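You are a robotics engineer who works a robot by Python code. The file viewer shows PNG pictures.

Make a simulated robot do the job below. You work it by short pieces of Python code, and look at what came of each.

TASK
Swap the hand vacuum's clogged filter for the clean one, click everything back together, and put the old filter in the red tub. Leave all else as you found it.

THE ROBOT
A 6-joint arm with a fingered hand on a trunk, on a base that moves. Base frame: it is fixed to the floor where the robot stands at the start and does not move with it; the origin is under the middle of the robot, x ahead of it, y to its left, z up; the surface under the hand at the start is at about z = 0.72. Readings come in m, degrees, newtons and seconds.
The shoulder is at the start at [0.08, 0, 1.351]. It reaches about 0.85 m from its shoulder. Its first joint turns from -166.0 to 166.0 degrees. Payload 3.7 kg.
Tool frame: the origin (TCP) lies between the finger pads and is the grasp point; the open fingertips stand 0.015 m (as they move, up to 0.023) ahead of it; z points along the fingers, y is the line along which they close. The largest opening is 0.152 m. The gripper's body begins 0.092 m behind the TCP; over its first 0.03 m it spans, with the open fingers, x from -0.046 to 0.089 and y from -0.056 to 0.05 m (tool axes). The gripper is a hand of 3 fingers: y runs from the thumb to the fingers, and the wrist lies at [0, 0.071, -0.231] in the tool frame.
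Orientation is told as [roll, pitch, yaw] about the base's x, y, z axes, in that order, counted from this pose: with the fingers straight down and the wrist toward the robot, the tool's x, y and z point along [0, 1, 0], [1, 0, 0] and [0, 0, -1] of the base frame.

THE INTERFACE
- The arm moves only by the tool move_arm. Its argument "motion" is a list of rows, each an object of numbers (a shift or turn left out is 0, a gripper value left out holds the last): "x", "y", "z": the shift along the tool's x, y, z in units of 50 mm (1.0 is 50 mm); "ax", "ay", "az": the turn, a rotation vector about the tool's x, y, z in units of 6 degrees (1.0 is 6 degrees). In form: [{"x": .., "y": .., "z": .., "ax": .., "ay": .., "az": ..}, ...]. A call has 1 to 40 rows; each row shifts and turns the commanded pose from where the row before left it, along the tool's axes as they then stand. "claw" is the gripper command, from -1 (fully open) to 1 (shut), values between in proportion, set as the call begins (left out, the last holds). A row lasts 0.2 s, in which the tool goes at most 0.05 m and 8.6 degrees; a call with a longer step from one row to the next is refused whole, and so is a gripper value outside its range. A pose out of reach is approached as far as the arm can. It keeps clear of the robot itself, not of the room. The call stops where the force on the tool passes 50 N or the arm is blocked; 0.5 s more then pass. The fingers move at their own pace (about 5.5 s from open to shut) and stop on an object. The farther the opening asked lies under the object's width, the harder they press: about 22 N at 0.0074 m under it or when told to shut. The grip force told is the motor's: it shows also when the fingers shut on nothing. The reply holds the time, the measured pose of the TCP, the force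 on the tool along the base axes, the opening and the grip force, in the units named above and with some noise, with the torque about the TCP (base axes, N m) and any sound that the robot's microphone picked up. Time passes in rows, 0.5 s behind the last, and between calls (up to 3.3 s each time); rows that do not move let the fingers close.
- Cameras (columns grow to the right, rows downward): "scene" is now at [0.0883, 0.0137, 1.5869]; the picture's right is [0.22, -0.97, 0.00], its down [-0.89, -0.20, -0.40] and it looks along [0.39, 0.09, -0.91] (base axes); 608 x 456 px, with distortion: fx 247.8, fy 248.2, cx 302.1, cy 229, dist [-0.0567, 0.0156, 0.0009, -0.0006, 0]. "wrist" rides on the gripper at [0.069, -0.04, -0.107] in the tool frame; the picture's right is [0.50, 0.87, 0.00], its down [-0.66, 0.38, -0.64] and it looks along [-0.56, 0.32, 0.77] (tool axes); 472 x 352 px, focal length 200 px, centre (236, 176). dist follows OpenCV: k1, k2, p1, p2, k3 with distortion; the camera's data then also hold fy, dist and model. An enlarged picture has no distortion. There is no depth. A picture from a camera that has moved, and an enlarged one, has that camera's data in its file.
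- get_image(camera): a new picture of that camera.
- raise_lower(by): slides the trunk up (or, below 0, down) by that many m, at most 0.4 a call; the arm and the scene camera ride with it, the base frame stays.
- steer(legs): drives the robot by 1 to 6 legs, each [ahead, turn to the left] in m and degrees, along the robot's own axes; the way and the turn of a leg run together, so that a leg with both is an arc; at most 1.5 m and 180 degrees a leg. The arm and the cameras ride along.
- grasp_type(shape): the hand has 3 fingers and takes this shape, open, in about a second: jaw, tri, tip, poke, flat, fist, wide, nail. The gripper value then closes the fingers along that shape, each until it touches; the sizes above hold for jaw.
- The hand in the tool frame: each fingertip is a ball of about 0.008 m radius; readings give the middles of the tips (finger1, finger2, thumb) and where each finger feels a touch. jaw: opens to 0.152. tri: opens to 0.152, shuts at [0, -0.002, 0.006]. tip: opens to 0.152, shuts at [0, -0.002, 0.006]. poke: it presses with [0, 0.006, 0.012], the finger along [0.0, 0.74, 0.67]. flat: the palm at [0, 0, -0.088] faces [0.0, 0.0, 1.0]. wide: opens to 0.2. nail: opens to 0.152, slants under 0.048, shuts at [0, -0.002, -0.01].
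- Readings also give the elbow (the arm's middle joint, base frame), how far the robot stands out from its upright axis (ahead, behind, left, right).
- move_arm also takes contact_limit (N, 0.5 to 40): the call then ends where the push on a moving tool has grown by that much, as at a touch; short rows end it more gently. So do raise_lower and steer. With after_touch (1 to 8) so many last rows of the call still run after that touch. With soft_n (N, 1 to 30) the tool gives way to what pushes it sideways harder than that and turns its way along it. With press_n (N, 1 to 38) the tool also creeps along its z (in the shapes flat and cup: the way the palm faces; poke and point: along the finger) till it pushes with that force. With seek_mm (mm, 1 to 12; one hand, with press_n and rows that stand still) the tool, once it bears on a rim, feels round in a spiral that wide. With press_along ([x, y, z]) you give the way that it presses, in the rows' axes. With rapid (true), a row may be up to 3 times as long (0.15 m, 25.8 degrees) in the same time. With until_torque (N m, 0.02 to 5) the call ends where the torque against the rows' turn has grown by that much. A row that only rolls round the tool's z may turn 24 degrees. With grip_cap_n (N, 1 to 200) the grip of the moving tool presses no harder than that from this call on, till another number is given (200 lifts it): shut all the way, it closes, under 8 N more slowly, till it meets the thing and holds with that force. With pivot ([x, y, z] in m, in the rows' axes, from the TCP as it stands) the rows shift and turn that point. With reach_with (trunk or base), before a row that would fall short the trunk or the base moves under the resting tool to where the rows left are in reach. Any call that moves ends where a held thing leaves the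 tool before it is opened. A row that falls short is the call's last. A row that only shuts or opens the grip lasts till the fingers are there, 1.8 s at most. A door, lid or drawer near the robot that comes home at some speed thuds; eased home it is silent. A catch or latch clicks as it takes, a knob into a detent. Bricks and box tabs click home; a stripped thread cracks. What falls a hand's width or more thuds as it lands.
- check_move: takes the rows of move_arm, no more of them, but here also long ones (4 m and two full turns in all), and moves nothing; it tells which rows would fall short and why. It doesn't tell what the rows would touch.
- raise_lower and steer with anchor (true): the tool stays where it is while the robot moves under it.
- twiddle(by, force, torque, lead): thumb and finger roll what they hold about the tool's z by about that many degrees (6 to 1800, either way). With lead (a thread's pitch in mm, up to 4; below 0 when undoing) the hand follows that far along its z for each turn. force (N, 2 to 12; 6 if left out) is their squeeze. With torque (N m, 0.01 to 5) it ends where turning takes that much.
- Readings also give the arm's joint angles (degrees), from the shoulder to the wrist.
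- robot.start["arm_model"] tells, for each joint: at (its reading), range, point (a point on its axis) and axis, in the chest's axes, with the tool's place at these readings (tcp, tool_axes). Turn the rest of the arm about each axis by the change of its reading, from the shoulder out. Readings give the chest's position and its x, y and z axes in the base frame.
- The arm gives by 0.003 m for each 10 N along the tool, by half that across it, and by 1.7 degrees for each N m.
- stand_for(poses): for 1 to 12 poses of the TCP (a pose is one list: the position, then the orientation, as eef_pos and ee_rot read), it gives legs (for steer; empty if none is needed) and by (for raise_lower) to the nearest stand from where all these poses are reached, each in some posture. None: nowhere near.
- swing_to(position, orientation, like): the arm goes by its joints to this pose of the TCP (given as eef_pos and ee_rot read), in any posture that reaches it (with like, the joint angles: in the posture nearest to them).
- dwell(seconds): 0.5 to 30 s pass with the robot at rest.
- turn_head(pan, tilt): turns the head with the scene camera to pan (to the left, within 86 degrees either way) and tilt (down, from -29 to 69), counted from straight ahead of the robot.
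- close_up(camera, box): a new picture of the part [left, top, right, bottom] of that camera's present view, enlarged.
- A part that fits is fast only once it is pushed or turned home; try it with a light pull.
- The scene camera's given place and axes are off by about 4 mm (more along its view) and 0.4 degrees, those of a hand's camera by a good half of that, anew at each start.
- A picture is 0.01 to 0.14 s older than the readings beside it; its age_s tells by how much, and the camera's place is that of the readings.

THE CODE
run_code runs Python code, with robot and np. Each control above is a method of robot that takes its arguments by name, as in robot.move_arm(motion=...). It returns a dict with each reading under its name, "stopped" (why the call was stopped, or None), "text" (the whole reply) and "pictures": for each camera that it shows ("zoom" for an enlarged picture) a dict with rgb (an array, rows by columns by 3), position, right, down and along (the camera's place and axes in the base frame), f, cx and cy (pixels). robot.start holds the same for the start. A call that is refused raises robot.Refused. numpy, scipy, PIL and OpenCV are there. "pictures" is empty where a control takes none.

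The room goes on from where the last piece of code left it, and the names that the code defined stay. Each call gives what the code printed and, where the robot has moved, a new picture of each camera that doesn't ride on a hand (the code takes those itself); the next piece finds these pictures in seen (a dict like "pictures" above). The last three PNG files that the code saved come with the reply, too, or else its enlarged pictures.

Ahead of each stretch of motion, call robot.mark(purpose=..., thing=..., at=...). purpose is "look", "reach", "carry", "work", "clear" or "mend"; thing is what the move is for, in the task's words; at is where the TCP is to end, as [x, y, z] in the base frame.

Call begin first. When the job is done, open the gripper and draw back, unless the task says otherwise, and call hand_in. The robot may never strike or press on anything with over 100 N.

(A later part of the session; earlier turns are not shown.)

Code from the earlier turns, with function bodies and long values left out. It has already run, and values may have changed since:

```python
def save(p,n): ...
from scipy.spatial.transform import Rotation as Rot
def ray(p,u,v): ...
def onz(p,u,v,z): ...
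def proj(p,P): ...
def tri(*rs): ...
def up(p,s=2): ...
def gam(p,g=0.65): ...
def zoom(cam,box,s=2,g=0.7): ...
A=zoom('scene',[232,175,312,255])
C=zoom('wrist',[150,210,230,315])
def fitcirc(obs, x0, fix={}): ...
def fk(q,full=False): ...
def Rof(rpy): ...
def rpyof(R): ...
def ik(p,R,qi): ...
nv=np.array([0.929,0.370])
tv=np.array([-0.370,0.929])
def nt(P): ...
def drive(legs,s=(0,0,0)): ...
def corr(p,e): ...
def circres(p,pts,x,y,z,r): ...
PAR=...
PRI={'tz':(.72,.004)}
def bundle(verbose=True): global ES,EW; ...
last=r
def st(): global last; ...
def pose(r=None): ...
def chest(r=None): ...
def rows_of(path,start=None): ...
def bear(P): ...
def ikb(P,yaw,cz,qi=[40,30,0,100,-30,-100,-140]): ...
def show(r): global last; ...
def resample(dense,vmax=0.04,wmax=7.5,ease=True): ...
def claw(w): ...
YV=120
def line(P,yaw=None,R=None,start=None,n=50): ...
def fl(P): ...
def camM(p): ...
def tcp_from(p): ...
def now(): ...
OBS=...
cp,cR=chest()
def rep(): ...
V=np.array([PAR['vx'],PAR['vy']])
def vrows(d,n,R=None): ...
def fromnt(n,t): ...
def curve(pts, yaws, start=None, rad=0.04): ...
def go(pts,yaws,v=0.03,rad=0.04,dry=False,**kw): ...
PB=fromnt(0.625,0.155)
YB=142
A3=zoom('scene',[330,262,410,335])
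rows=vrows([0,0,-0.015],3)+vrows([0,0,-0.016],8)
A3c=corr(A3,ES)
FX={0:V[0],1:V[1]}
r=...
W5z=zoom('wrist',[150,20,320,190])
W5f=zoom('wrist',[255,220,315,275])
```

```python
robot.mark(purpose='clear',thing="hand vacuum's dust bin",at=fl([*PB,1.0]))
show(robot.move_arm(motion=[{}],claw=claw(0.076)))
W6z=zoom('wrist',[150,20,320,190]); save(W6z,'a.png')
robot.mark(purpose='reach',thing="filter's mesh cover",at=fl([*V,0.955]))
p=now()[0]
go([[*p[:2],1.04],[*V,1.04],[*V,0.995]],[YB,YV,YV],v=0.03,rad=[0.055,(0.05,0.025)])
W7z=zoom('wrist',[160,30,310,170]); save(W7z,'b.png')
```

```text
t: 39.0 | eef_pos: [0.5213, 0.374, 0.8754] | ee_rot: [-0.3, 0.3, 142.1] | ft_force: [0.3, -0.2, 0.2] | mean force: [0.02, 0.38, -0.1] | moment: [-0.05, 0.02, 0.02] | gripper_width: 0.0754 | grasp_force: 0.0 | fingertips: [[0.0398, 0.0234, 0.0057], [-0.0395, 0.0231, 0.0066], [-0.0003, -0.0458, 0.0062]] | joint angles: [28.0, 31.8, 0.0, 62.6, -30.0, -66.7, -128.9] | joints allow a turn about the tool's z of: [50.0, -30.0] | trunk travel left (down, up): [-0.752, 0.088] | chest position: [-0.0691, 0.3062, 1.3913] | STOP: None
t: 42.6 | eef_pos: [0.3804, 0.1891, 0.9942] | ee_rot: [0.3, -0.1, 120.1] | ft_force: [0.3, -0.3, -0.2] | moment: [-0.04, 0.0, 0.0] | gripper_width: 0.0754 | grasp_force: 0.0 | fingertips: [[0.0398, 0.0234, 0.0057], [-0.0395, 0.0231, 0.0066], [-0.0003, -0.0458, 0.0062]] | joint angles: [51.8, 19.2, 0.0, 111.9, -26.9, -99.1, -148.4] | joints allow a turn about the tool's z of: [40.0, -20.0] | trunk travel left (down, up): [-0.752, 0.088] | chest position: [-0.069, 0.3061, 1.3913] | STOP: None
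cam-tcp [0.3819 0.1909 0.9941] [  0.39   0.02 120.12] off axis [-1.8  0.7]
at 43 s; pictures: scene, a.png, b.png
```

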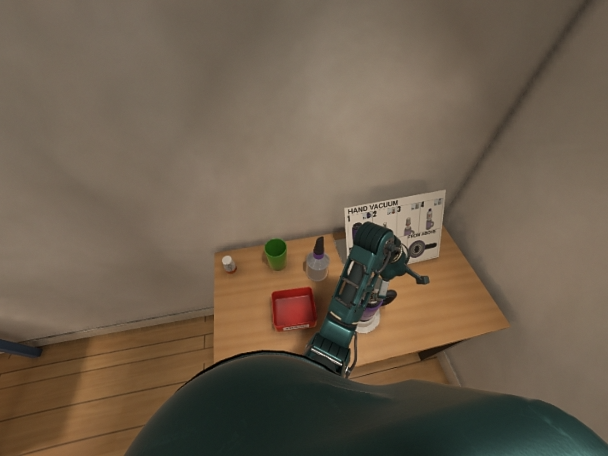

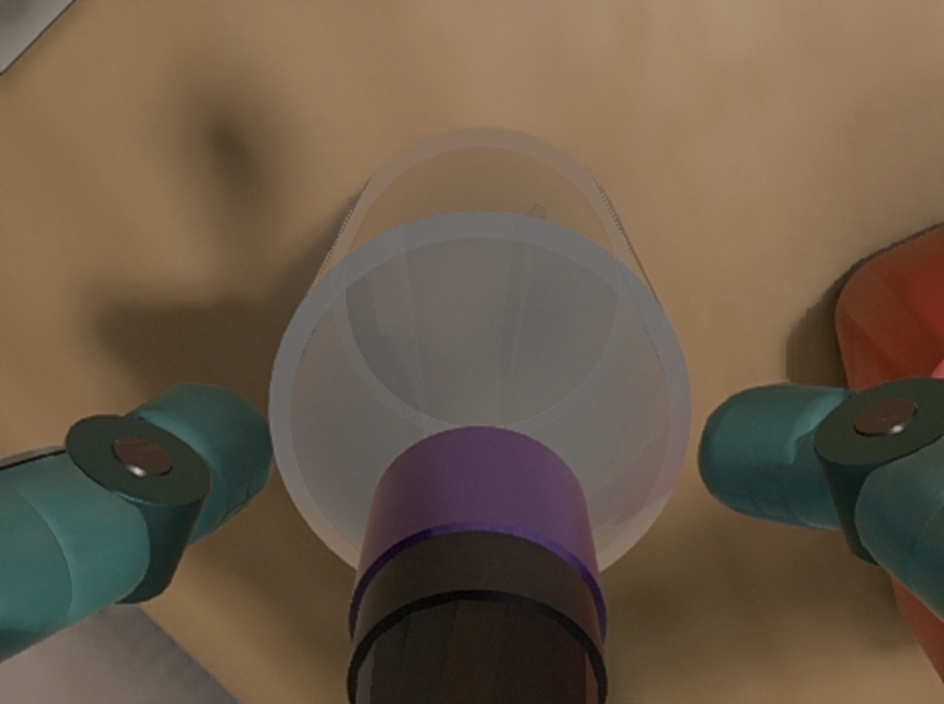

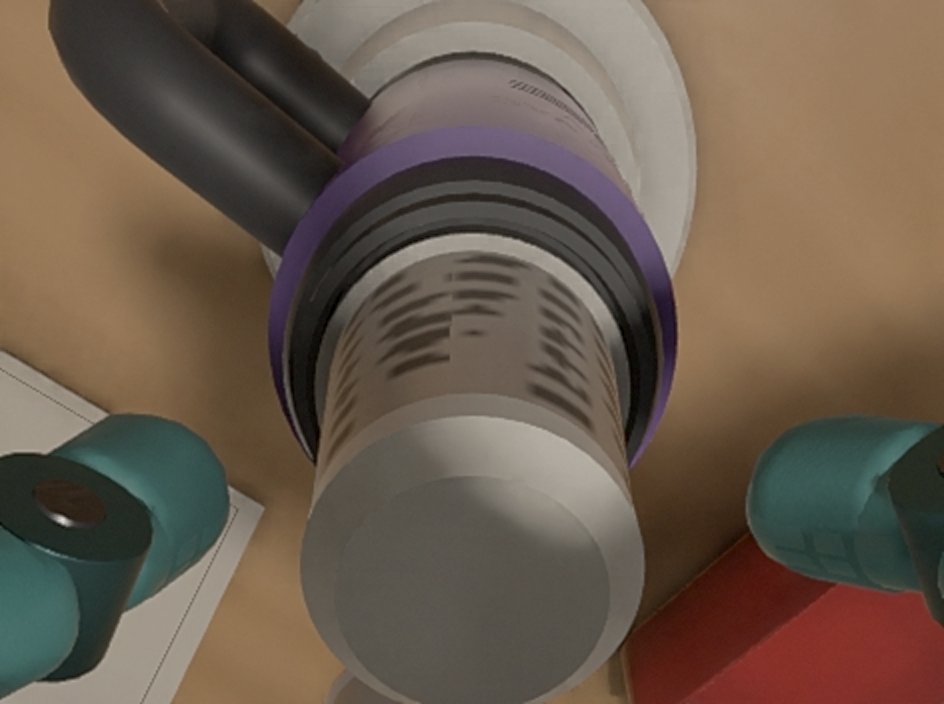

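```python
PAR.update(mtz=.976,mtr=.02,mcz=.97,mcr=.0258,mfz=.901,mfr=.032,pr=.045)
PRI['tz']=(.721,.001)
OBS+=[('w',W7z,[(335,590),(360,525),(420,484),(475,476),(540,490),(590,535),(610,595),(590,660),(355,655)],'vx vy mtz mtr'),
('w',W7z,[(301,560),(325,485),(390,432),(475,415),(560,435),(620,485),(644,565),(620,645),(570,690),(325,642),(375,688)],'vx vy mcz mcr'),
('w',W7z,[(335,310),(390,254),(475,232),(555,256),(612,315)],'vx vy mfz mfr'),
('w',W7z,[(268,320),(295,230),(370,153),(475,125),(570,150),(645,222),(677,330),(662,415)],'vx vy boz pr'),
('s',A3,[(593,240),(615,195),(665,177),(730,200),(764,265),(740,315),(690,333),(620,305)],'vx vy mtz mtr'),
('s',A3,[(485,360),(505,432),(560,486),(630,503),(700,478),(735,420)],'vx vy mfz mfr'),
('s',A3,[(419,390),(445,480),(520,555),(620,587),(700,567),(760,480)],'vx vy boz pr'),
('w',W5f,[(415,218),(450,215),(495,223),(530,240),(553,263)],'fx fy tz fbr'),
('w',W5f,[(390,697),(440,670),(500,662),(560,670),(605,692)],'fx fy ftz ftr')]
bundle(); V=np.array([PAR['vx'],PAR['vy']])
go([[*V,0.952]],[YV],v=0.012)
a,b=now()
if np.linalg.norm(a[:2]-V)<0.0016:
    show(robot.move_arm(motion=[{}],claw=1)); G_mesh=rep(); G_mesh_r=last
W8z=zoom('wrist',[160,60,310,220]); save(W8z,'b.png')
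```

```text
[-0.0013 -0.0081  0.0031 -0.0103 -0.0044 -0.0025 -0.0006] [-0.0022  0.003  -0.0044  0.004   0.0031 -0.0085  0.0086]
vx 0.3844(0.2), vy 0.1895(0.3), shz 0.9751(0.9), binr 0.0450(0.1), boz 0.8798(1.0), nbz 1.0100(0.9), nr 0.0195(0.1), ntz 1.0416(1.0), ctz 1.0561(1.0), cr 0.0179(0.2), dkz 0.7265(1.3), dkr 0.0750(0.2), tipz 1.1163(1.0), fx 0.4655(0.3), fy 0.7315(0.4), tz 0.7210(0.9), fbr 0.0239(0.2), ftz 0.7975(0.9), ftr 0.0184(0.1), mtz 0.9791(1.0), mtr 0.0202(0.1), mcz 0.9721(1.0), mcr 0.0261(0.1), mfz 0.9043(1.4), mfr 0.0326(0.3), pr 0.0455(0.2)
[0.7, 0.9, 2.0, 0.6, 0.5, 1.1, 0.5, 1.1, 0.4, 1.1, 0.8, 0.5, 0.2, 0.6, 1.1, 1.0, 1.3, 0.7, 0.7, 0.5, 0.9, 0.7, 1.2, 0.7, 1.8, 1.0, 1.2, 0.4, 1.0, 1.4, 0.7, 1.4, 0.7, 1.0, 0.9, 0.7, 1.2, 0.9, 0.9, 1.7, 2.2, 0.6, 0.7, 0.5, 0.9, 1.1, 1.5, 0.0]
t: 44.3 | eef_pos: [0.384, 0.1888, 0.9541] | ee_rot: [-0.1, 0.1, 120.0] | ft_force: [0.2, 0.4, -0.1] | moment: [0.01, 0.01, 0.0] | gripper_width: 0.0754 | grasp_force: 0.2 | fingertips: [[0.0398, 0.0234, 0.0057], [-0.0395, 0.0231, 0.0066], [-0.0003, -0.0458, 0.0062]] | joint angles: [52.1, 16.1, 0.0, 106.5, -26.3, -91.0, -144.4] | joints allow a turn about the tool's z of: [50.0, -30.0] | trunk travel left (down, up): [-0.752, 0.088] | chest position: [-0.0691, 0.3061, 1.3913] | STOP: None
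cam-tcp [0.386  0.1884 0.9535] [ -0.1    0.1  120.08] off axis [ 1.7 -1.2]
at 44 s; pictures: scene, b.png
```

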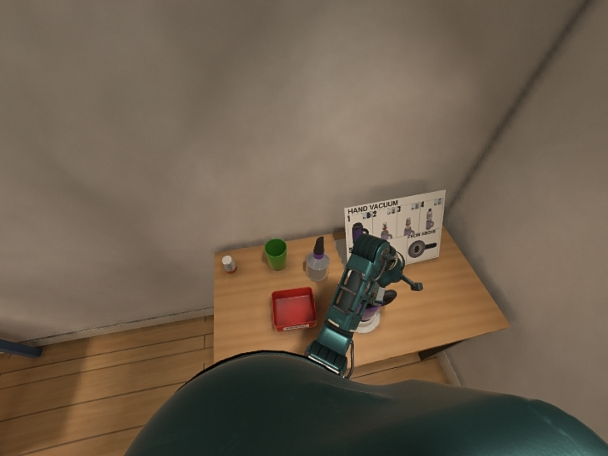

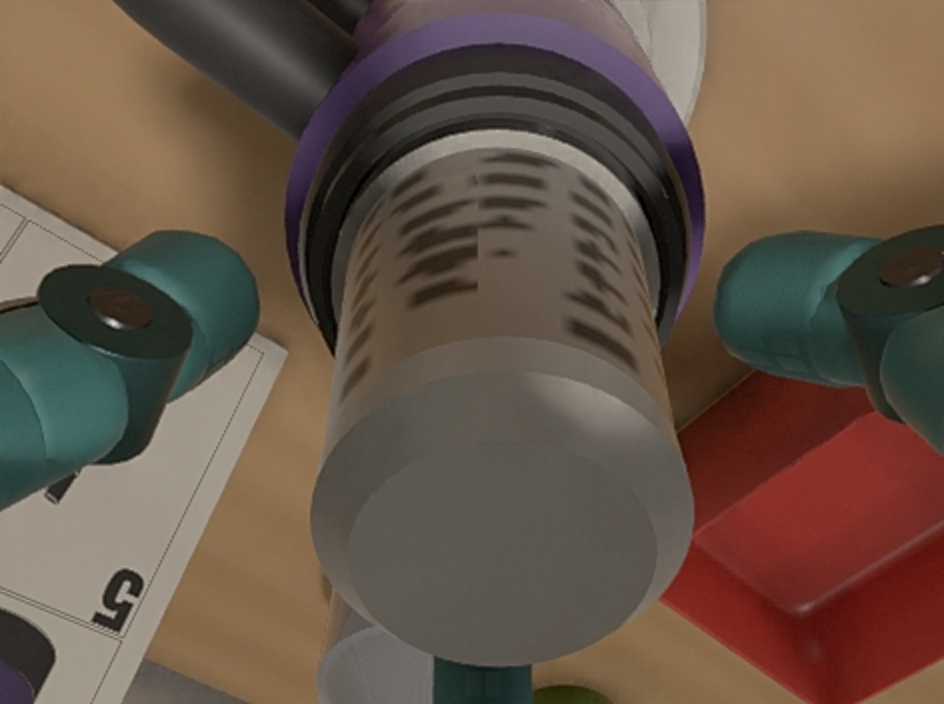

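```python
V=np.array([0.3841,0.1896])
CMD=now()
def run(path,**kw):
    global CMD
    rows=rows_of(path,start=CMD)
    c=robot.check_move(motion=rows)['text']
    if not c.startswith('every row'): print(len(rows),c); return None
    r=show(robot.move_arm(motion=rows,**kw)); s=rep()
    if r['stopped'] or 'press_n' in kw or 'soft_n' in kw:
        CMD=s if ('press_n' in kw or 'soft_n' in kw) else (np.r_[path[-1][0][:2],s[0][2]],path[-1][1])
    else: CMD=(np.array(path[-1][0]),path[-1][1])
    return r
def go(pts,yaws,v=0.03,rad=0.04,tail=[],**kw):
    path=resample(curve(pts,yaws,CMD,rad),v)
    for dz in tail: path.append((path[-1][0]+[0,0,dz],path[-1][1]))
    return run(path,**kw)
def vert(dzs,**kw):
    p,R=CMD; return run([(p+[0,0,z],R) for z in np.cumsum(dzs)],**kw)
run([(np.array([*V,0.953]),Rof([0,0,YV]))]*7,claw=1)
G_mesh=now(); G_mesh_r=last
W8z=zoom('wrist',[160,60,310,220]); save(W8z,'b.png')
```

```text
t: 45.9 | eef_pos: [0.3833, 0.1897, 0.9544] | ee_rot: [-0.1, 0.1, 120.0] | ft_force: [0.8, 0.5, -0.2] | mean force: [-0.02, 0.05, 0.11] | moment: [-0.01, 0.0, 0.02] | gripper_width: 0.047 | grasp_force: 21.9 | fingertips: [[0.0278, 0.0156, 0.0058], [-0.0271, 0.016, 0.0056], [0.0005, -0.0285, 0.0051]] | touch: [[0.0238, 0.0151, 0.0062], [-0.0222, 0.0151, 0.0057], [-0.0001, -0.0242, 0.0059]] | joint angles: [52.0, 15.9, 0.0, 106.8, -26.3, -91.1, -144.4] | joints allow a turn about the tool's z of: [50.0, -30.0] | trunk travel left (down, up): [-0.752, 0.088] | chest position: [-0.069, 0.3061, 1.3913] | STOP: None
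cam-tcp [0.3851 0.1887 0.9538] [ -0.23   0.24 120.17] off axis [ 1.  -0.9]
at 46 s; pictures: scene, b.png
```

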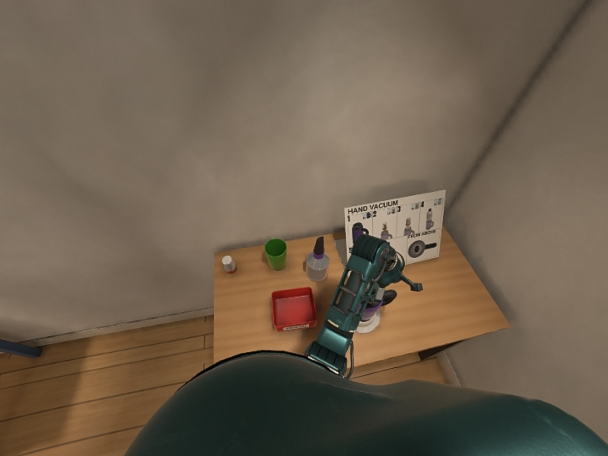

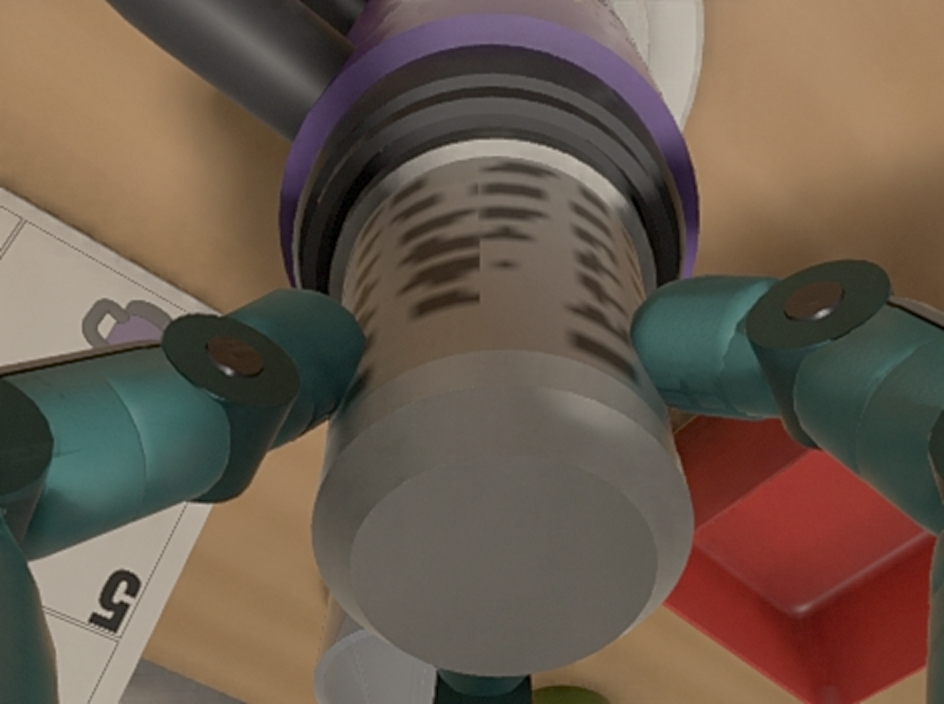

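```python
PM=fromnt(0.345,-0.125); print(PM,bear(PM))
robot.mark(purpose='carry',thing="filter's mesh cover",at=fl([*PM,0.775]))
vert([0.003,0.004,0.005,0.006,0.007,0.007],contact_limit=20)
save(zoom('wrist',[160,40,310,220]),'b.png'); save(zoom('scene',[340,270,410,335]),'a.png')
```

```text
[0.3668 0.0115] (np.float64(-42.54837580050399), np.float64(0.5058336232418719))
t: 47.7 | eef_pos: [0.3809, 0.1886, 0.9859] | ee_rot: [-0.1, 0.1, 120.0] | ft_force: [0.5, -0.4, -0.1] | moment: [0.05, 0.0, 0.02] | gripper_width: 0.0469 | grasp_force: 21.9 | fingertips: [[0.0278, 0.0156, 0.0058], [-0.0271, 0.016, 0.0056], [0.0005, -0.0285, 0.0051]] | touch: [[0.0242, 0.0151, 0.0057], [-0.0233, 0.0147, 0.0065], [-0.0006, -0.0239, 0.0063]] | joint angles: [52.0, 18.1, 0.0, 111.0, -26.5, -96.8, -147.1] | joints allow a turn about the tool's z of: [40.0, -20.0] | trunk travel left (down, up): [-0.752, 0.088] | chest position: [-0.0691, 0.3061, 1.3913] | STOP: None
cam-tcp [0.3823 0.1896 0.9866] [ -0.16   0.16 120.11] off axis [-1.8 -0. ]
at 48 s; pictures: scene, b.png, a.png
```

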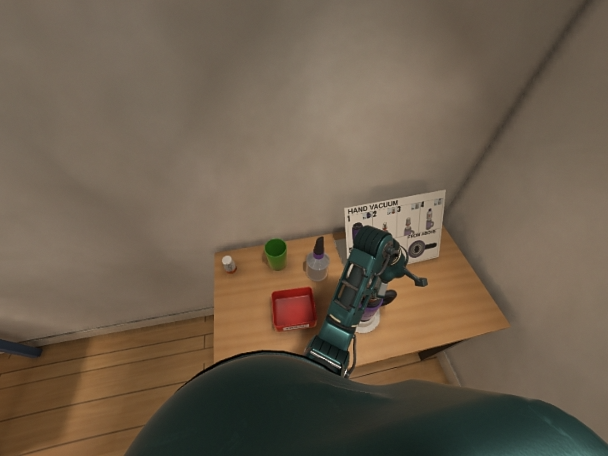

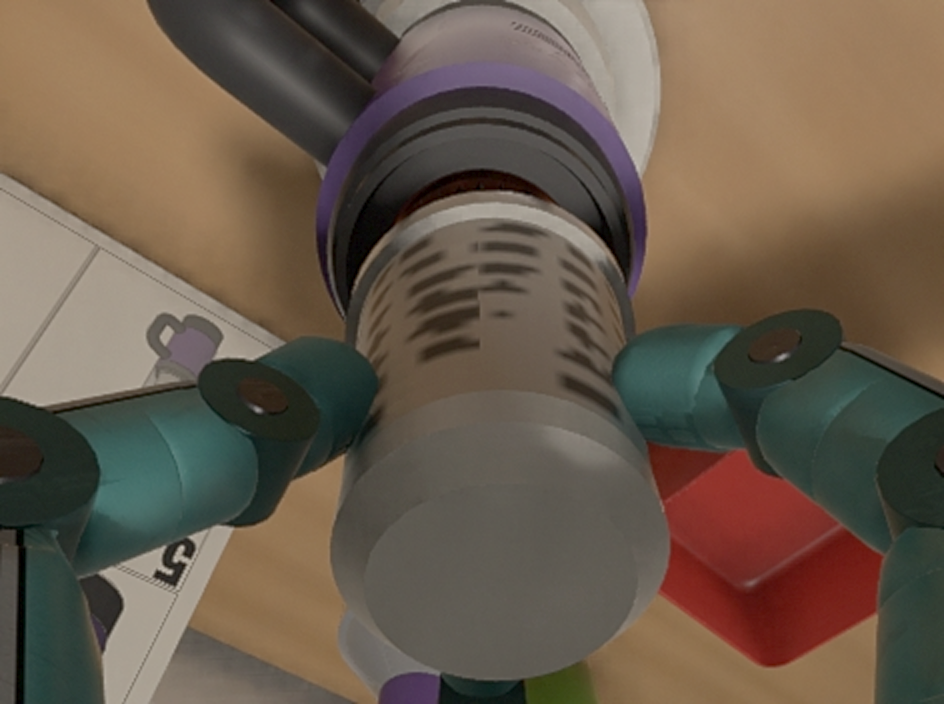

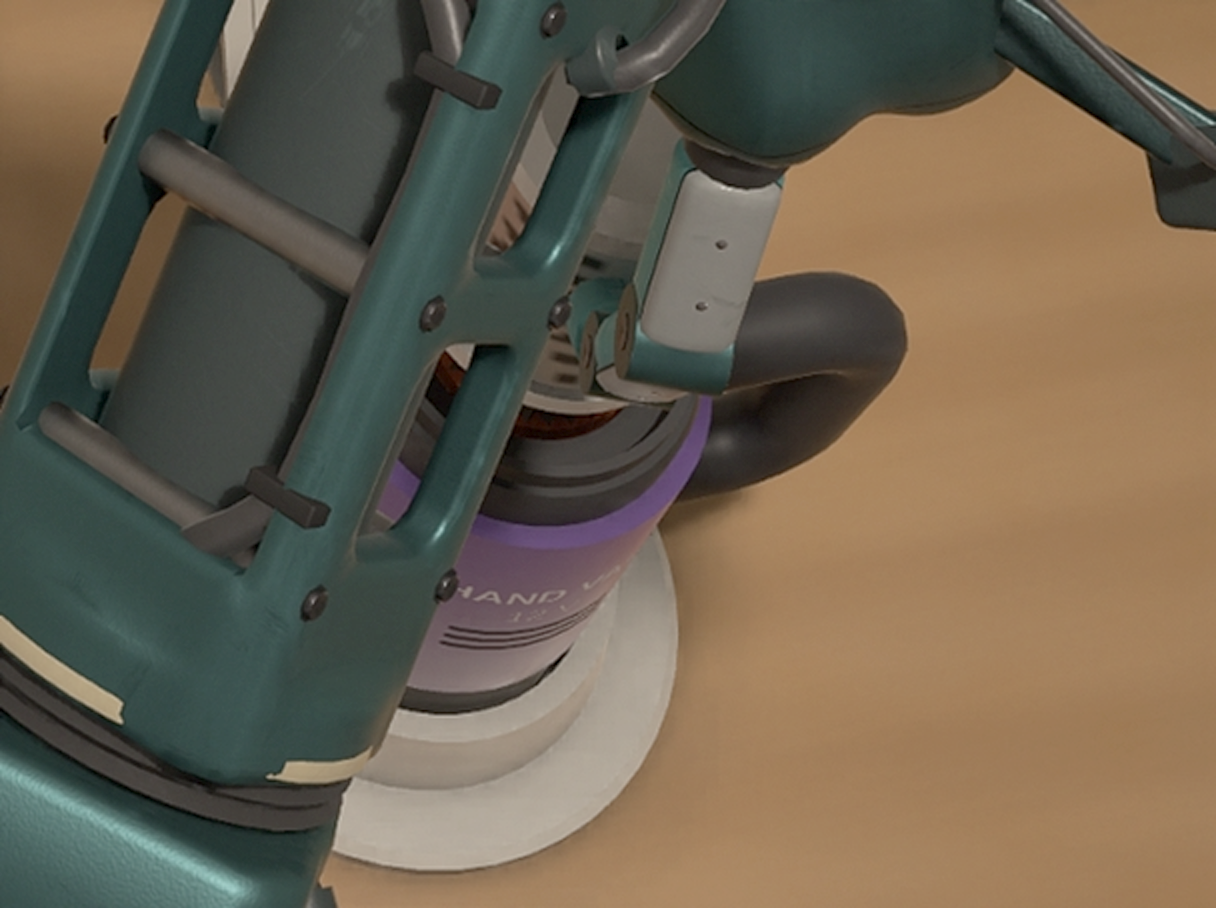

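```python
H=tri(ray(corr(A3,ES),895,395),ray(corr(A,ES),920,560));print(nt(H[0]),H[1])
for n_,t_,yaw in ((0.33,-0.135,105),(0.33,-0.15,105),(0.47,0.46,180)):
    P=fromnt(n_,t_); q,e=ikb([*P,0.775],yaw,1.3913); print(P,bear(P),np.round(q),round(e,4),np.linalg.norm(P-H[0][:2]))
    pts=fk(q,True)[2]; print([nt(np.r_[cp[:2],1.3913]+cR@p) for p in pts[[3,5,6]]])
```

```text
[ 0.425 -0.059  0.858] [np.float64(0.0003337138613668907), np.float64(0.0003337138613667976)]
[ 0.3565 -0.0033] (np.float64(-44.55991953839476), np.float64(0.5086418611724757)) [  76.   32.    0.   40.  -33.  -43. -126.] 0.0 0.12208620138608647
[array([0.225, 0.145, 1.12 ]), array([ 0.338, -0.065,  1.006]), array([ 0.333, -0.109,  0.952])]
[ 0.3621 -0.0173] (np.float64(-45.22180141480433), np.float64(0.5224087474688761)) [  77.   37.    0.   30.  -36.  -38. -123.] 0.0 0.13198323310978513
[array([0.233, 0.122, 1.141]), array([ 0.338, -0.08 ,  1.006]), array([ 0.333, -0.124,  0.952])]
[0.2664 0.6012] (np.float64(42.284619986116475), np.float64(0.36810176197893973)) [ -15.    4.    0.   83.  -34.  -64. -120.] 0.0 0.5205850962702148
[array([0.178, 0.359, 1.054]), array([0.404, 0.486, 1.006]), array([0.446, 0.47 , 0.952])]
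at 48 s; pictures: none, as the robot has not moved
```

```python
PM=fromnt(0.335,-0.135); YM=102
robot.mark(purpose='carry',thing="filter's mesh cover",at=fl([*PM,0.778]))
r=go([[*V,1.058],[*PM,1.04],[*PM,0.80]],[YV,YM,YM],v=0.025,rad=[(0.02,0.04),0.07])
A4=zoom('scene',[330,262,410,335]); save(A4,'a.png')
if r and not r['stopped']:
    vert([-0.004]*2+[-0.002]*12,contact_limit=3); P_mesh=now(); P_mesh_r=last
save(gam(up(robot.get_image(camera='wrist')['pictures']['wrist'],2),.7),'b.png')
```

```text
t: 52.4 | eef_pos: [0.3568, -0.0009, 0.7988] | ee_rot: [0.0, -0.1, 101.8] | ft_force: [0.0, -0.6, -1.2] | moment: [0.02, -0.04, -0.01] | gripper_width: 0.0471 | grasp_force: 22.4 | fingertips: [[0.0279, 0.0167, 0.0044], [-0.0271, 0.016, 0.0056], [0.0005, -0.0285, 0.0051]] | touch: [[0.0234, 0.016, 0.0059], [-0.0231, 0.0137, 0.0061], [-0.0001, -0.0239, 0.0057]] | joint angles: [75.1, 29.5, 0.0, 49.8, -31.3, -50.7, -127.2] | joints allow a turn about the tool's z of: [30.0, -30.0] | trunk travel left (down, up): [-0.752, 0.088] | chest position: [-0.0691, 0.306, 1.3913] | STOP: None
cam-tcp [ 0.3594 -0.0021  0.7977] [ -0.04  -0.   101.84] off axis [ -24.7 -191.7]
t: 54.8 | eef_pos: [0.3586, -0.0027, 0.78] | ee_rot: [0.0, -0.1, 101.8] | ft_force: [0.8, -0.6, 0.8] | moment: [0.03, -0.01, 0.01] | gripper_width: 0.0475 | grasp_force: 21.8 | fingertips: [[0.0279, 0.0167, 0.0044], [-0.0267, 0.0165, 0.0053], [0.0005, -0.0285, 0.0051]] | touch: [[0.0233, 0.0157, 0.0057], [-0.023, 0.0136, 0.0058], [0.0001, -0.0243, 0.0065]] | joint angles: [75.1, 31.8, 0.0, 41.4, -34.3, -45.6, -122.7] | joints allow a turn about the tool's z of: [20.0, -30.0] | trunk travel left (down, up): [-0.752, 0.088] | chest position: [-0.0692, 0.3061, 1.3913] | stopped in row 10: the force on the tool changed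 by as much as was asked; the commanded pose now lies on the row's line, as far along as the tool got | STOP: stopped in row 10: the force on the tool changed by as much as was asked; the commanded pose now lies on the row's line, as far along as the tool got
cam-tcp [ 0.3595 -0.0006  0.78  ] [ -0.03  -0.1  101.74] off axis [ -24.6 -190.2]
at 55 s; pictures: scene, a.png, b.png
```

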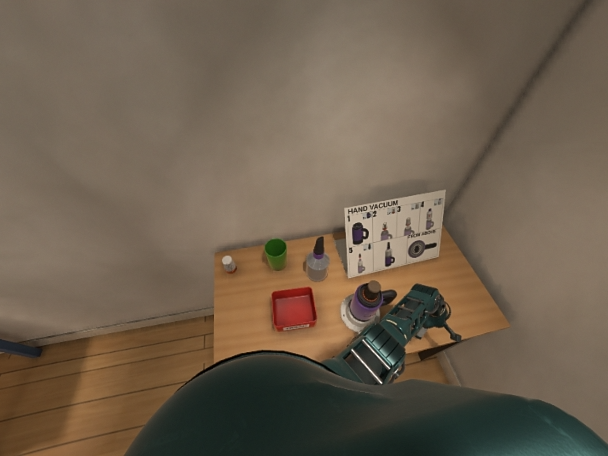

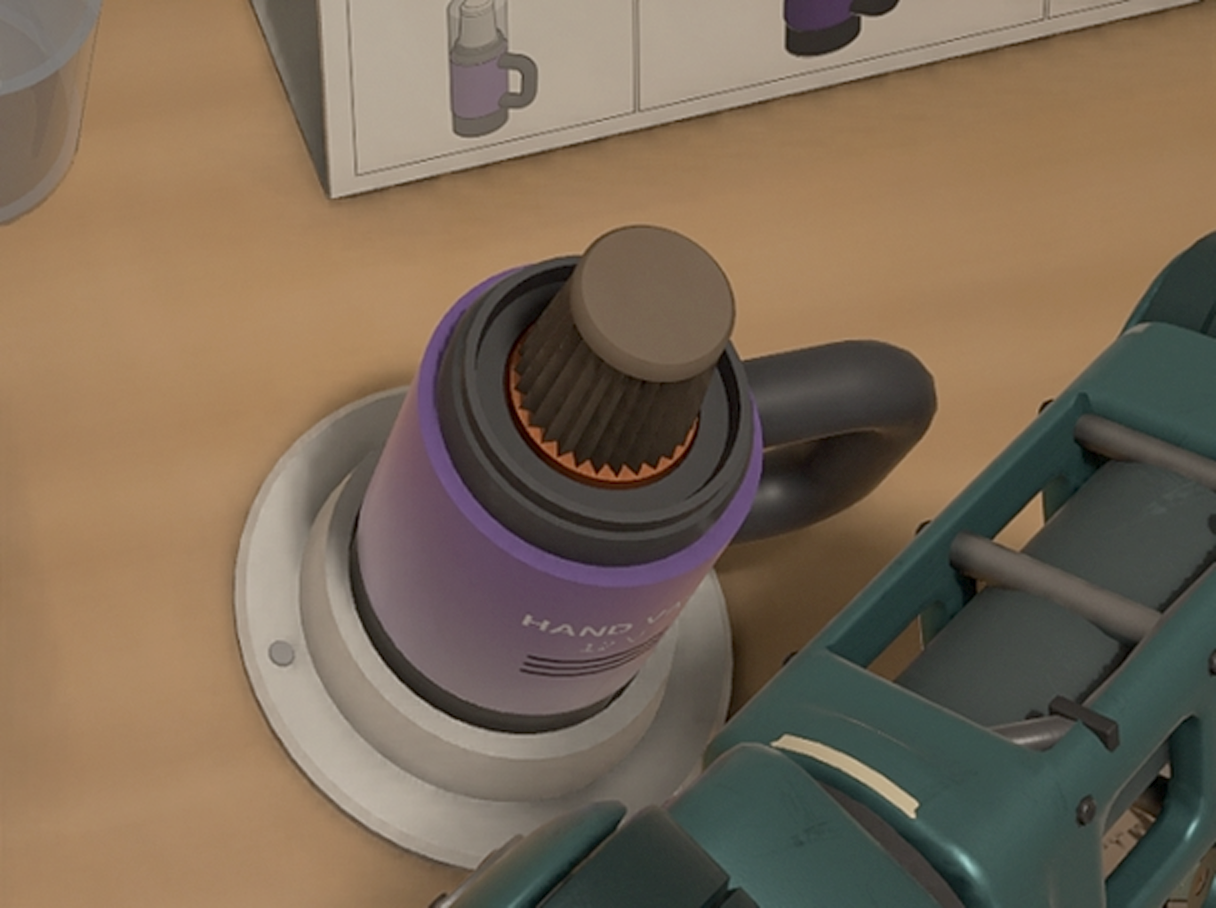

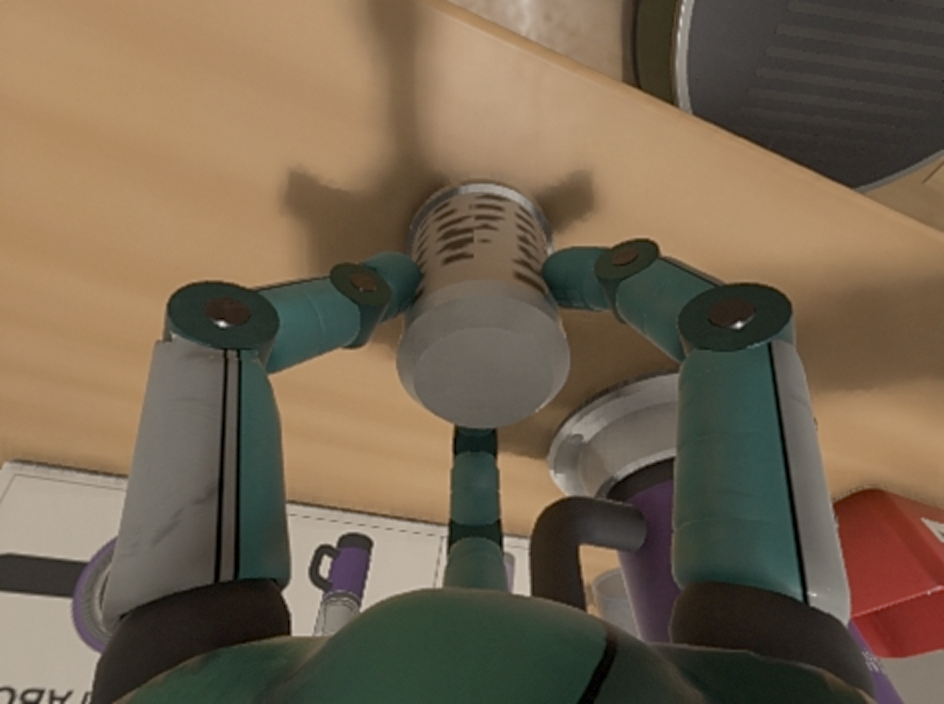

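```python
A4c=corr(A4,ES); FX={0:PAR['vx'],1:PAR['vy']}
ot=fitcirc([(A4c,[(581,285),(598,243),(640,225),(700,245),(735,305),(715,350),(670,365),(610,340)])],[*V,.957,.018],FX);print(ot)
print(fitcirc([(A4c,[(510,375),(528,432),(575,474),(620,482),(670,466),(698,425)])],[*V,.897,.024],FX))
robot.mark(purpose='clear',thing="filter's mesh cover",at=fl([*PM,0.9]))
show(robot.move_arm(motion=[{}],claw=claw(0.072))); P_mesh2=rep()
W9z=zoom('wrist',[160,60,310,220]); save(W9z,'a.png')
ZF=ot[0][2]-0.022
robot.mark(purpose='reach',thing="clogged filter",at=fl([*V,ZF]))
go([[*PM,1.015],[*V,1.015],[*V,ZF+0.004]],[YM,YV,YV],v=0.03,rad=[(0.1,0.06),(0.05,0.035)],tail=[-0.003,-0.001])
W10z=zoom('wrist',[160,60,310,220]); save(W10z,'b.png')
```

```text
(array([0.3844, 0.1895, 0.9577, 0.0183]), array([ 1.3,  2.4,  1.1,  0.2, -2.9, -2.1, -0.9,  1.3]))
(array([0.3844, 0.1895, 0.8985, 0.0246]), array([ 2.8,  1.6, -2.1, -0.7, -0.5, -1. ]))
t: 56.1 | eef_pos: [0.3586, -0.0026, 0.7797] | ee_rot: [0.0, -0.1, 101.8] | ft_force: [-0.6, -0.3, -0.8] | mean force: [0.19, -0.13, 0.83] | moment: [0.02, 0.0, -0.01] | gripper_width: 0.072 | grasp_force: 0.0 | fingertips: [[0.0383, 0.0214, 0.0061], [-0.0375, 0.0219, 0.006], [-0.0001, -0.044, 0.0054]] | joint angles: [75.1, 31.9, 0.0, 41.3, -34.3, -45.5, -122.7] | joints allow a turn about the tool's z of: [20.0, -30.0] | trunk travel left (down, up): [-0.752, 0.088] | chest position: [-0.0691, 0.306, 1.3913] | STOP: None
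cam-tcp [ 0.3595 -0.0005  0.7797] [ -0.    -0.13 101.73] off axis [ -24.6 -190.1]
t: 60.4 | eef_pos: [0.3832, 0.189, 0.9362] | ee_rot: [-0.3, 0.0, 119.6] | ft_force: [0.5, 0.3, 0.0] | moment: [0.0, 0.01, 0.04] | gripper_width: 0.0721 | grasp_force: 0.1 | fingertips: [[0.0383, 0.0214, 0.0061], [-0.0375, 0.0219, 0.006], [-0.0001, -0.044, 0.0054]] | joint angles: [52.0, 14.7, 0.0, 104.3, -26.5, -88.1, -142.3] | joints allow a turn about the tool's z of: [50.0, -30.0] | trunk travel left (down, up): [-0.752, 0.088] | chest position: [-0.0691, 0.306, 1.3913] | STOP: None
cam-tcp [0.3852 0.1904 0.9355] [ -0.14   0.04 119.62] off axis [1.1 0.8]
at 60 s; pictures: scene, a.png, b.png
```

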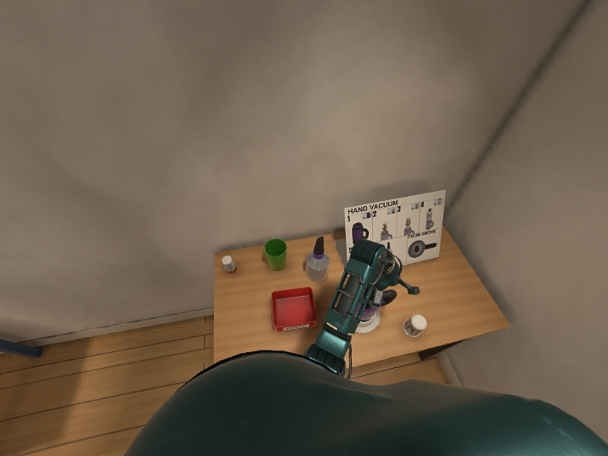

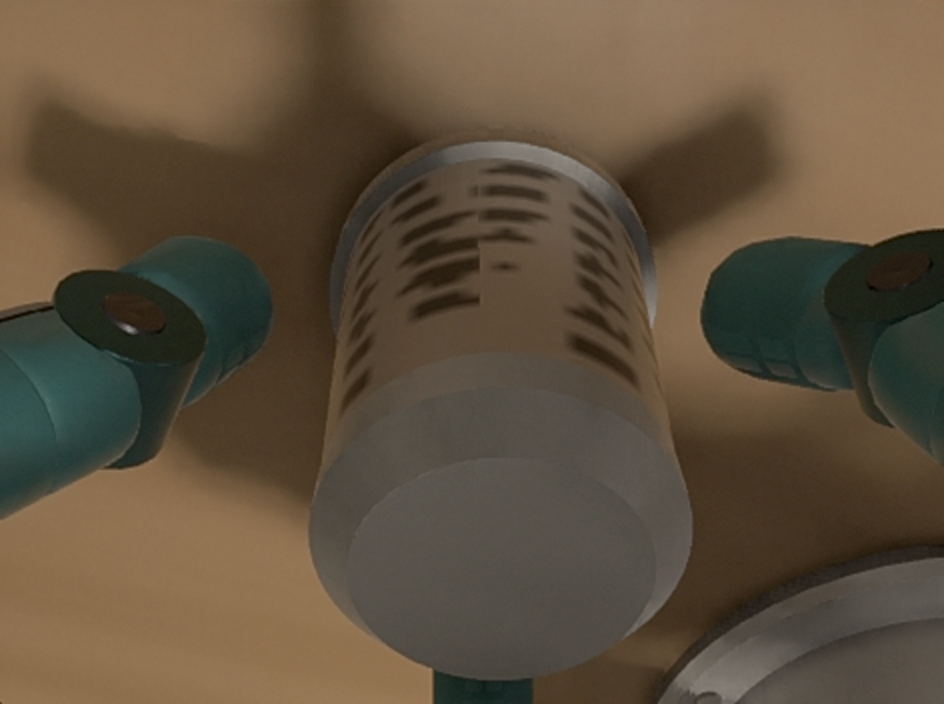

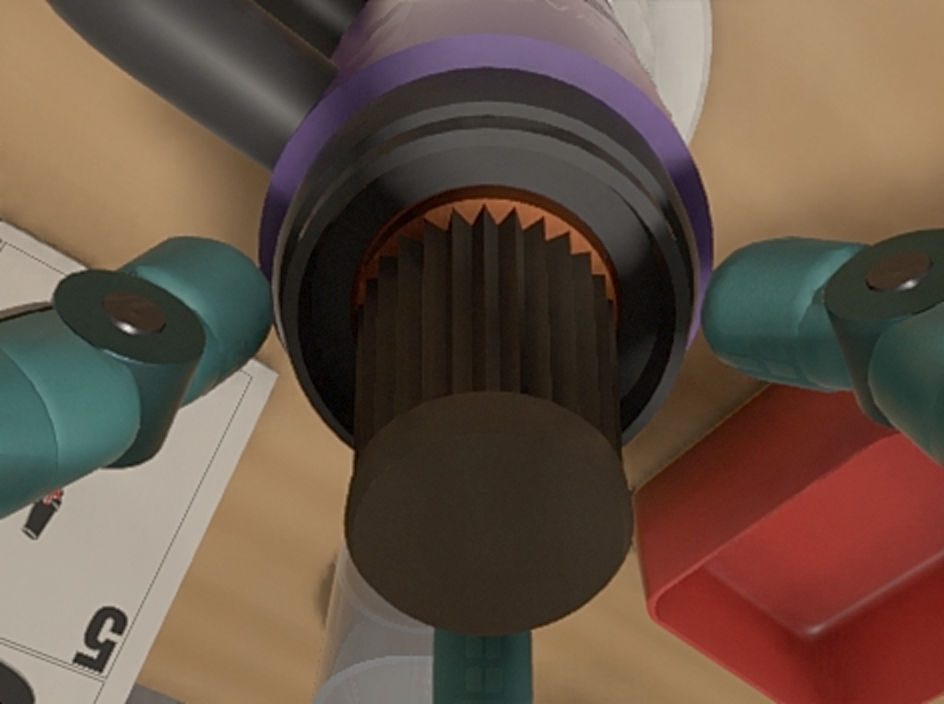

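```python
show(robot.move_arm(motion=[{}],claw=1)); G_fil=rep(); G_fil_r=last
W11z=zoom('wrist',[160,60,310,220]); save(W11z,'a.png')
robot.mark(purpose='work',thing="clogged filter",at=fl([*V,ZF+0.024]))
vert([0.002]*3+[0.003]*2+[0.004]*3,contact_limit=28)
W12z=zoom('wrist',[160,60,310,220]); save(W12z,'b.png')
```

```text
t: 62.6 | eef_pos: [0.3832, 0.1888, 0.9362] | ee_rot: [-0.3, 0.0, 119.6] | ft_force: [-0.7, -1.1, 0.6] | mean force: [0.09, -0.04, 0.22] | moment: [-0.04, -0.02, 0.02] | gripper_width: 0.0366 | grasp_force: 15.0 | fingertips: [[0.0236, 0.0143, 0.0066], [-0.0216, 0.0128, 0.0052], [0.0005, -0.0239, 0.0062]] | touch: [[0.0199, 0.0109, 0.0061], [-0.0171, 0.0109, 0.0058], [0.0003, -0.0189, 0.0059]] | joint angles: [51.9, 14.7, 0.0, 104.3, -26.6, -88.1, -142.3] | joints allow a turn about the tool's z of: [50.0, -30.0] | trunk travel left (down, up): [-0.752, 0.088] | chest position: [-0.069, 0.3059, 1.3913] | STOP: None
cam-tcp [0.3852 0.19   0.9356] [ -0.11   0.12 119.63] off axis [1.1 0.4]
t: 64.6 | eef_pos: [0.3818, 0.1897, 0.9602] | ee_rot: [-0.2, -0.1, 119.7] | ft_force: [0.4, -0.4, -0.1] | moment: [0.0, 0.0, 0.0] | gripper_width: 0.0362 | grasp_force: 15.1 | fingertips: [[0.0236, 0.0143, 0.0066], [-0.0216, 0.0128, 0.0052], [0.0005, -0.0239, 0.0062]] | touch: [[0.0206, 0.0098, 0.0053], [-0.0164, 0.0111, 0.0059], [-0.0004, -0.0174, 0.0062]] | joint angles: [52.0, 16.2, 0.0, 107.9, -26.5, -92.5, -144.6] | joints allow a turn about the tool's z of: [40.0, -30.0] | trunk travel left (down, up): [-0.752, 0.088] | chest position: [-0.0691, 0.3061, 1.3913] | STOP: None
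cam-tcp [0.3821 0.1902 0.9609] [ -0.23   0.08 119.68] off axis [-2.   0.6]
at 65 s; pictures: scene, a.png, b.png
```

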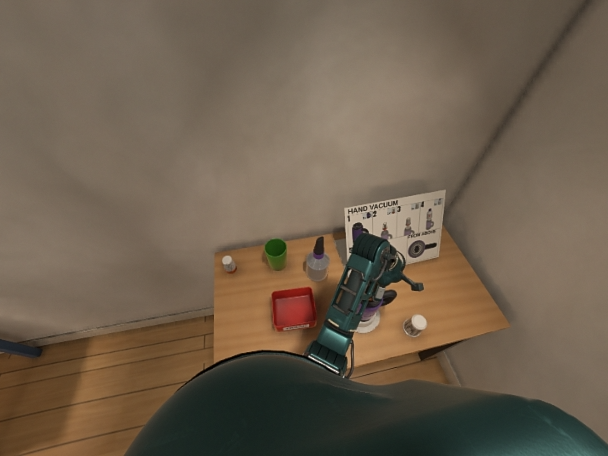

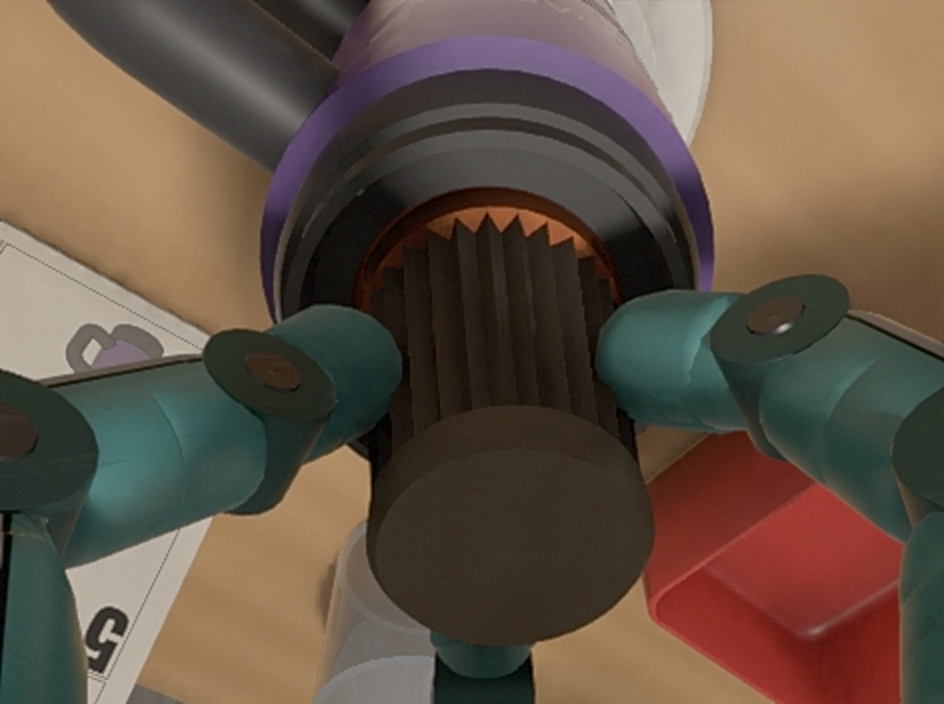

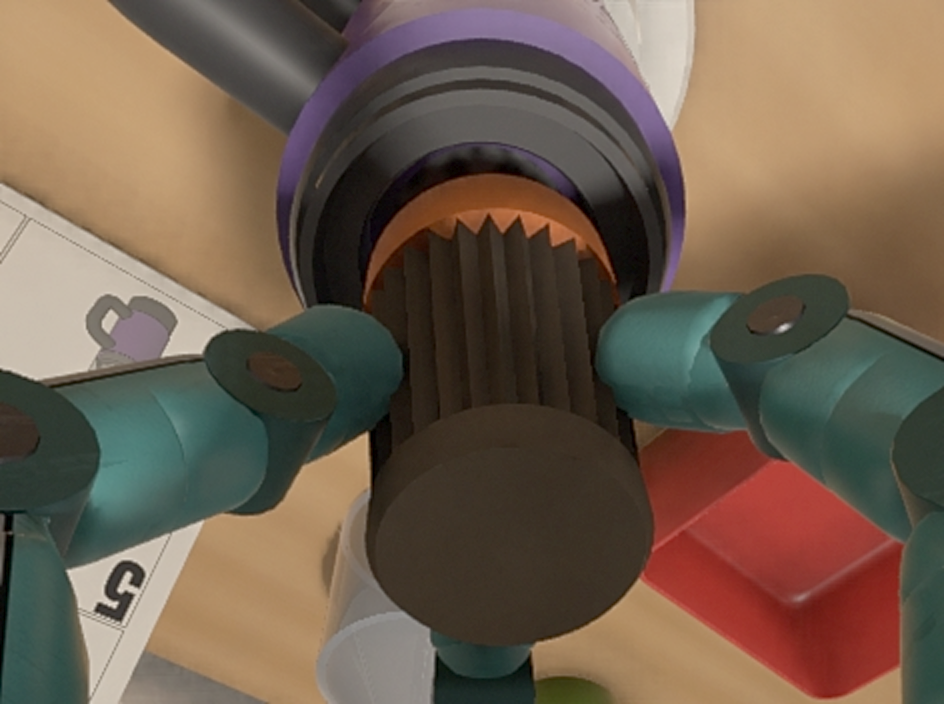

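```python
PT_=fromnt(0.478,0.274); YT=150; print(PT_,bear(PT_))
robot.mark(purpose='carry',thing="clogged filter",at=fl([*PT_,0.779]))
r=go([[*V,1.0],[*PT_,0.98],[*PT_,0.80]],[YV,YT,YT],v=0.028,rad=[(0.025,0.04),0.09])
A5=zoom('scene',[335,268,400,325]); save(A5,'a.png')
save(gam(up(robot.get_image(camera='wrist')['pictures']['wrist'],2),.7),'b.png')
if r and not r['stopped']:
    vert([-0.004]*3+[-0.002]*9,contact_limit=3)
save(gam(up(robot.get_image(camera='wrist')['pictures']['wrist'],2),.7),'c.png')
```

```text
[0.3427 0.4314] (np.float64(12.586471270272046), np.float64(0.3571612114773943))
t: 68.7 | eef_pos: [0.3406, 0.4323, 0.7996] | ee_rot: [-0.3, -0.2, 149.9] | ft_force: [0.6, 0.1, 0.2] | moment: [-0.01, 0.03, -0.03] | gripper_width: 0.036 | grasp_force: 14.7 | fingertips: [[0.0236, 0.0143, 0.0066], [-0.0216, 0.0128, 0.0052], [0.0005, -0.0239, 0.0062]] | touch: [[0.0202, 0.0111, 0.0065], [-0.016, 0.0103, 0.0068], [0.0004, -0.0181, 0.0061]] | joint angles: [14.0, 1.3, 0.0, 91.7, -32.5, -69.1, -122.7] | joints allow a turn about the tool's z of: [80.0, -30.0] | trunk travel left (down, up): [-0.752, 0.088] | chest position: [-0.0692, 0.3063, 1.3913] | STOP: None
cam-tcp [0.3407 0.4325 0.7989] [ -0.2   -0.08 149.89] off axis [-43.4 242.9]
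t: 71.1 | eef_pos: [0.3418, 0.4314, 0.7817] | ee_rot: [-0.3, -0.2, 149.9] | ft_force: [-0.7, 0.4, 0.5] | moment: [0.04, 0.03, -0.03] | gripper_width: 0.0361 | grasp_force: 18.5 | fingertips: [[0.0235, 0.0135, 0.0057], [-0.0216, 0.0128, 0.0052], [-0.0002, -0.0223, 0.006]] | touch: [[0.0194, 0.0111, 0.0059], [-0.0169, 0.0111, 0.006], [0.0, -0.0184, 0.0052]] | joint angles: [14.1, 1.8, 0.0, 87.3, -33.3, -65.7, -120.5] | joints allow a turn about the tool's z of: [100.0, -30.0] | trunk travel left (down, up): [-0.752, 0.088] | chest position: [-0.0691, 0.3062, 1.3912] | stopped in row 10: the force on the tool changed by as much as was asked; the commanded pose now lies on the row's line, as far along as the tool got | STOP: stopped in row 10: the force on the tool changed by as much as was asked; the commanded pose now lies on the row's line, as far along as the tool got
cam-tcp [0.3427 0.4313 0.7815] [ -0.25  -0.21 149.9 ] off axis [-41.4 241.7]
at 71 s; pictures: scene, a.png, b.png, c.png
```

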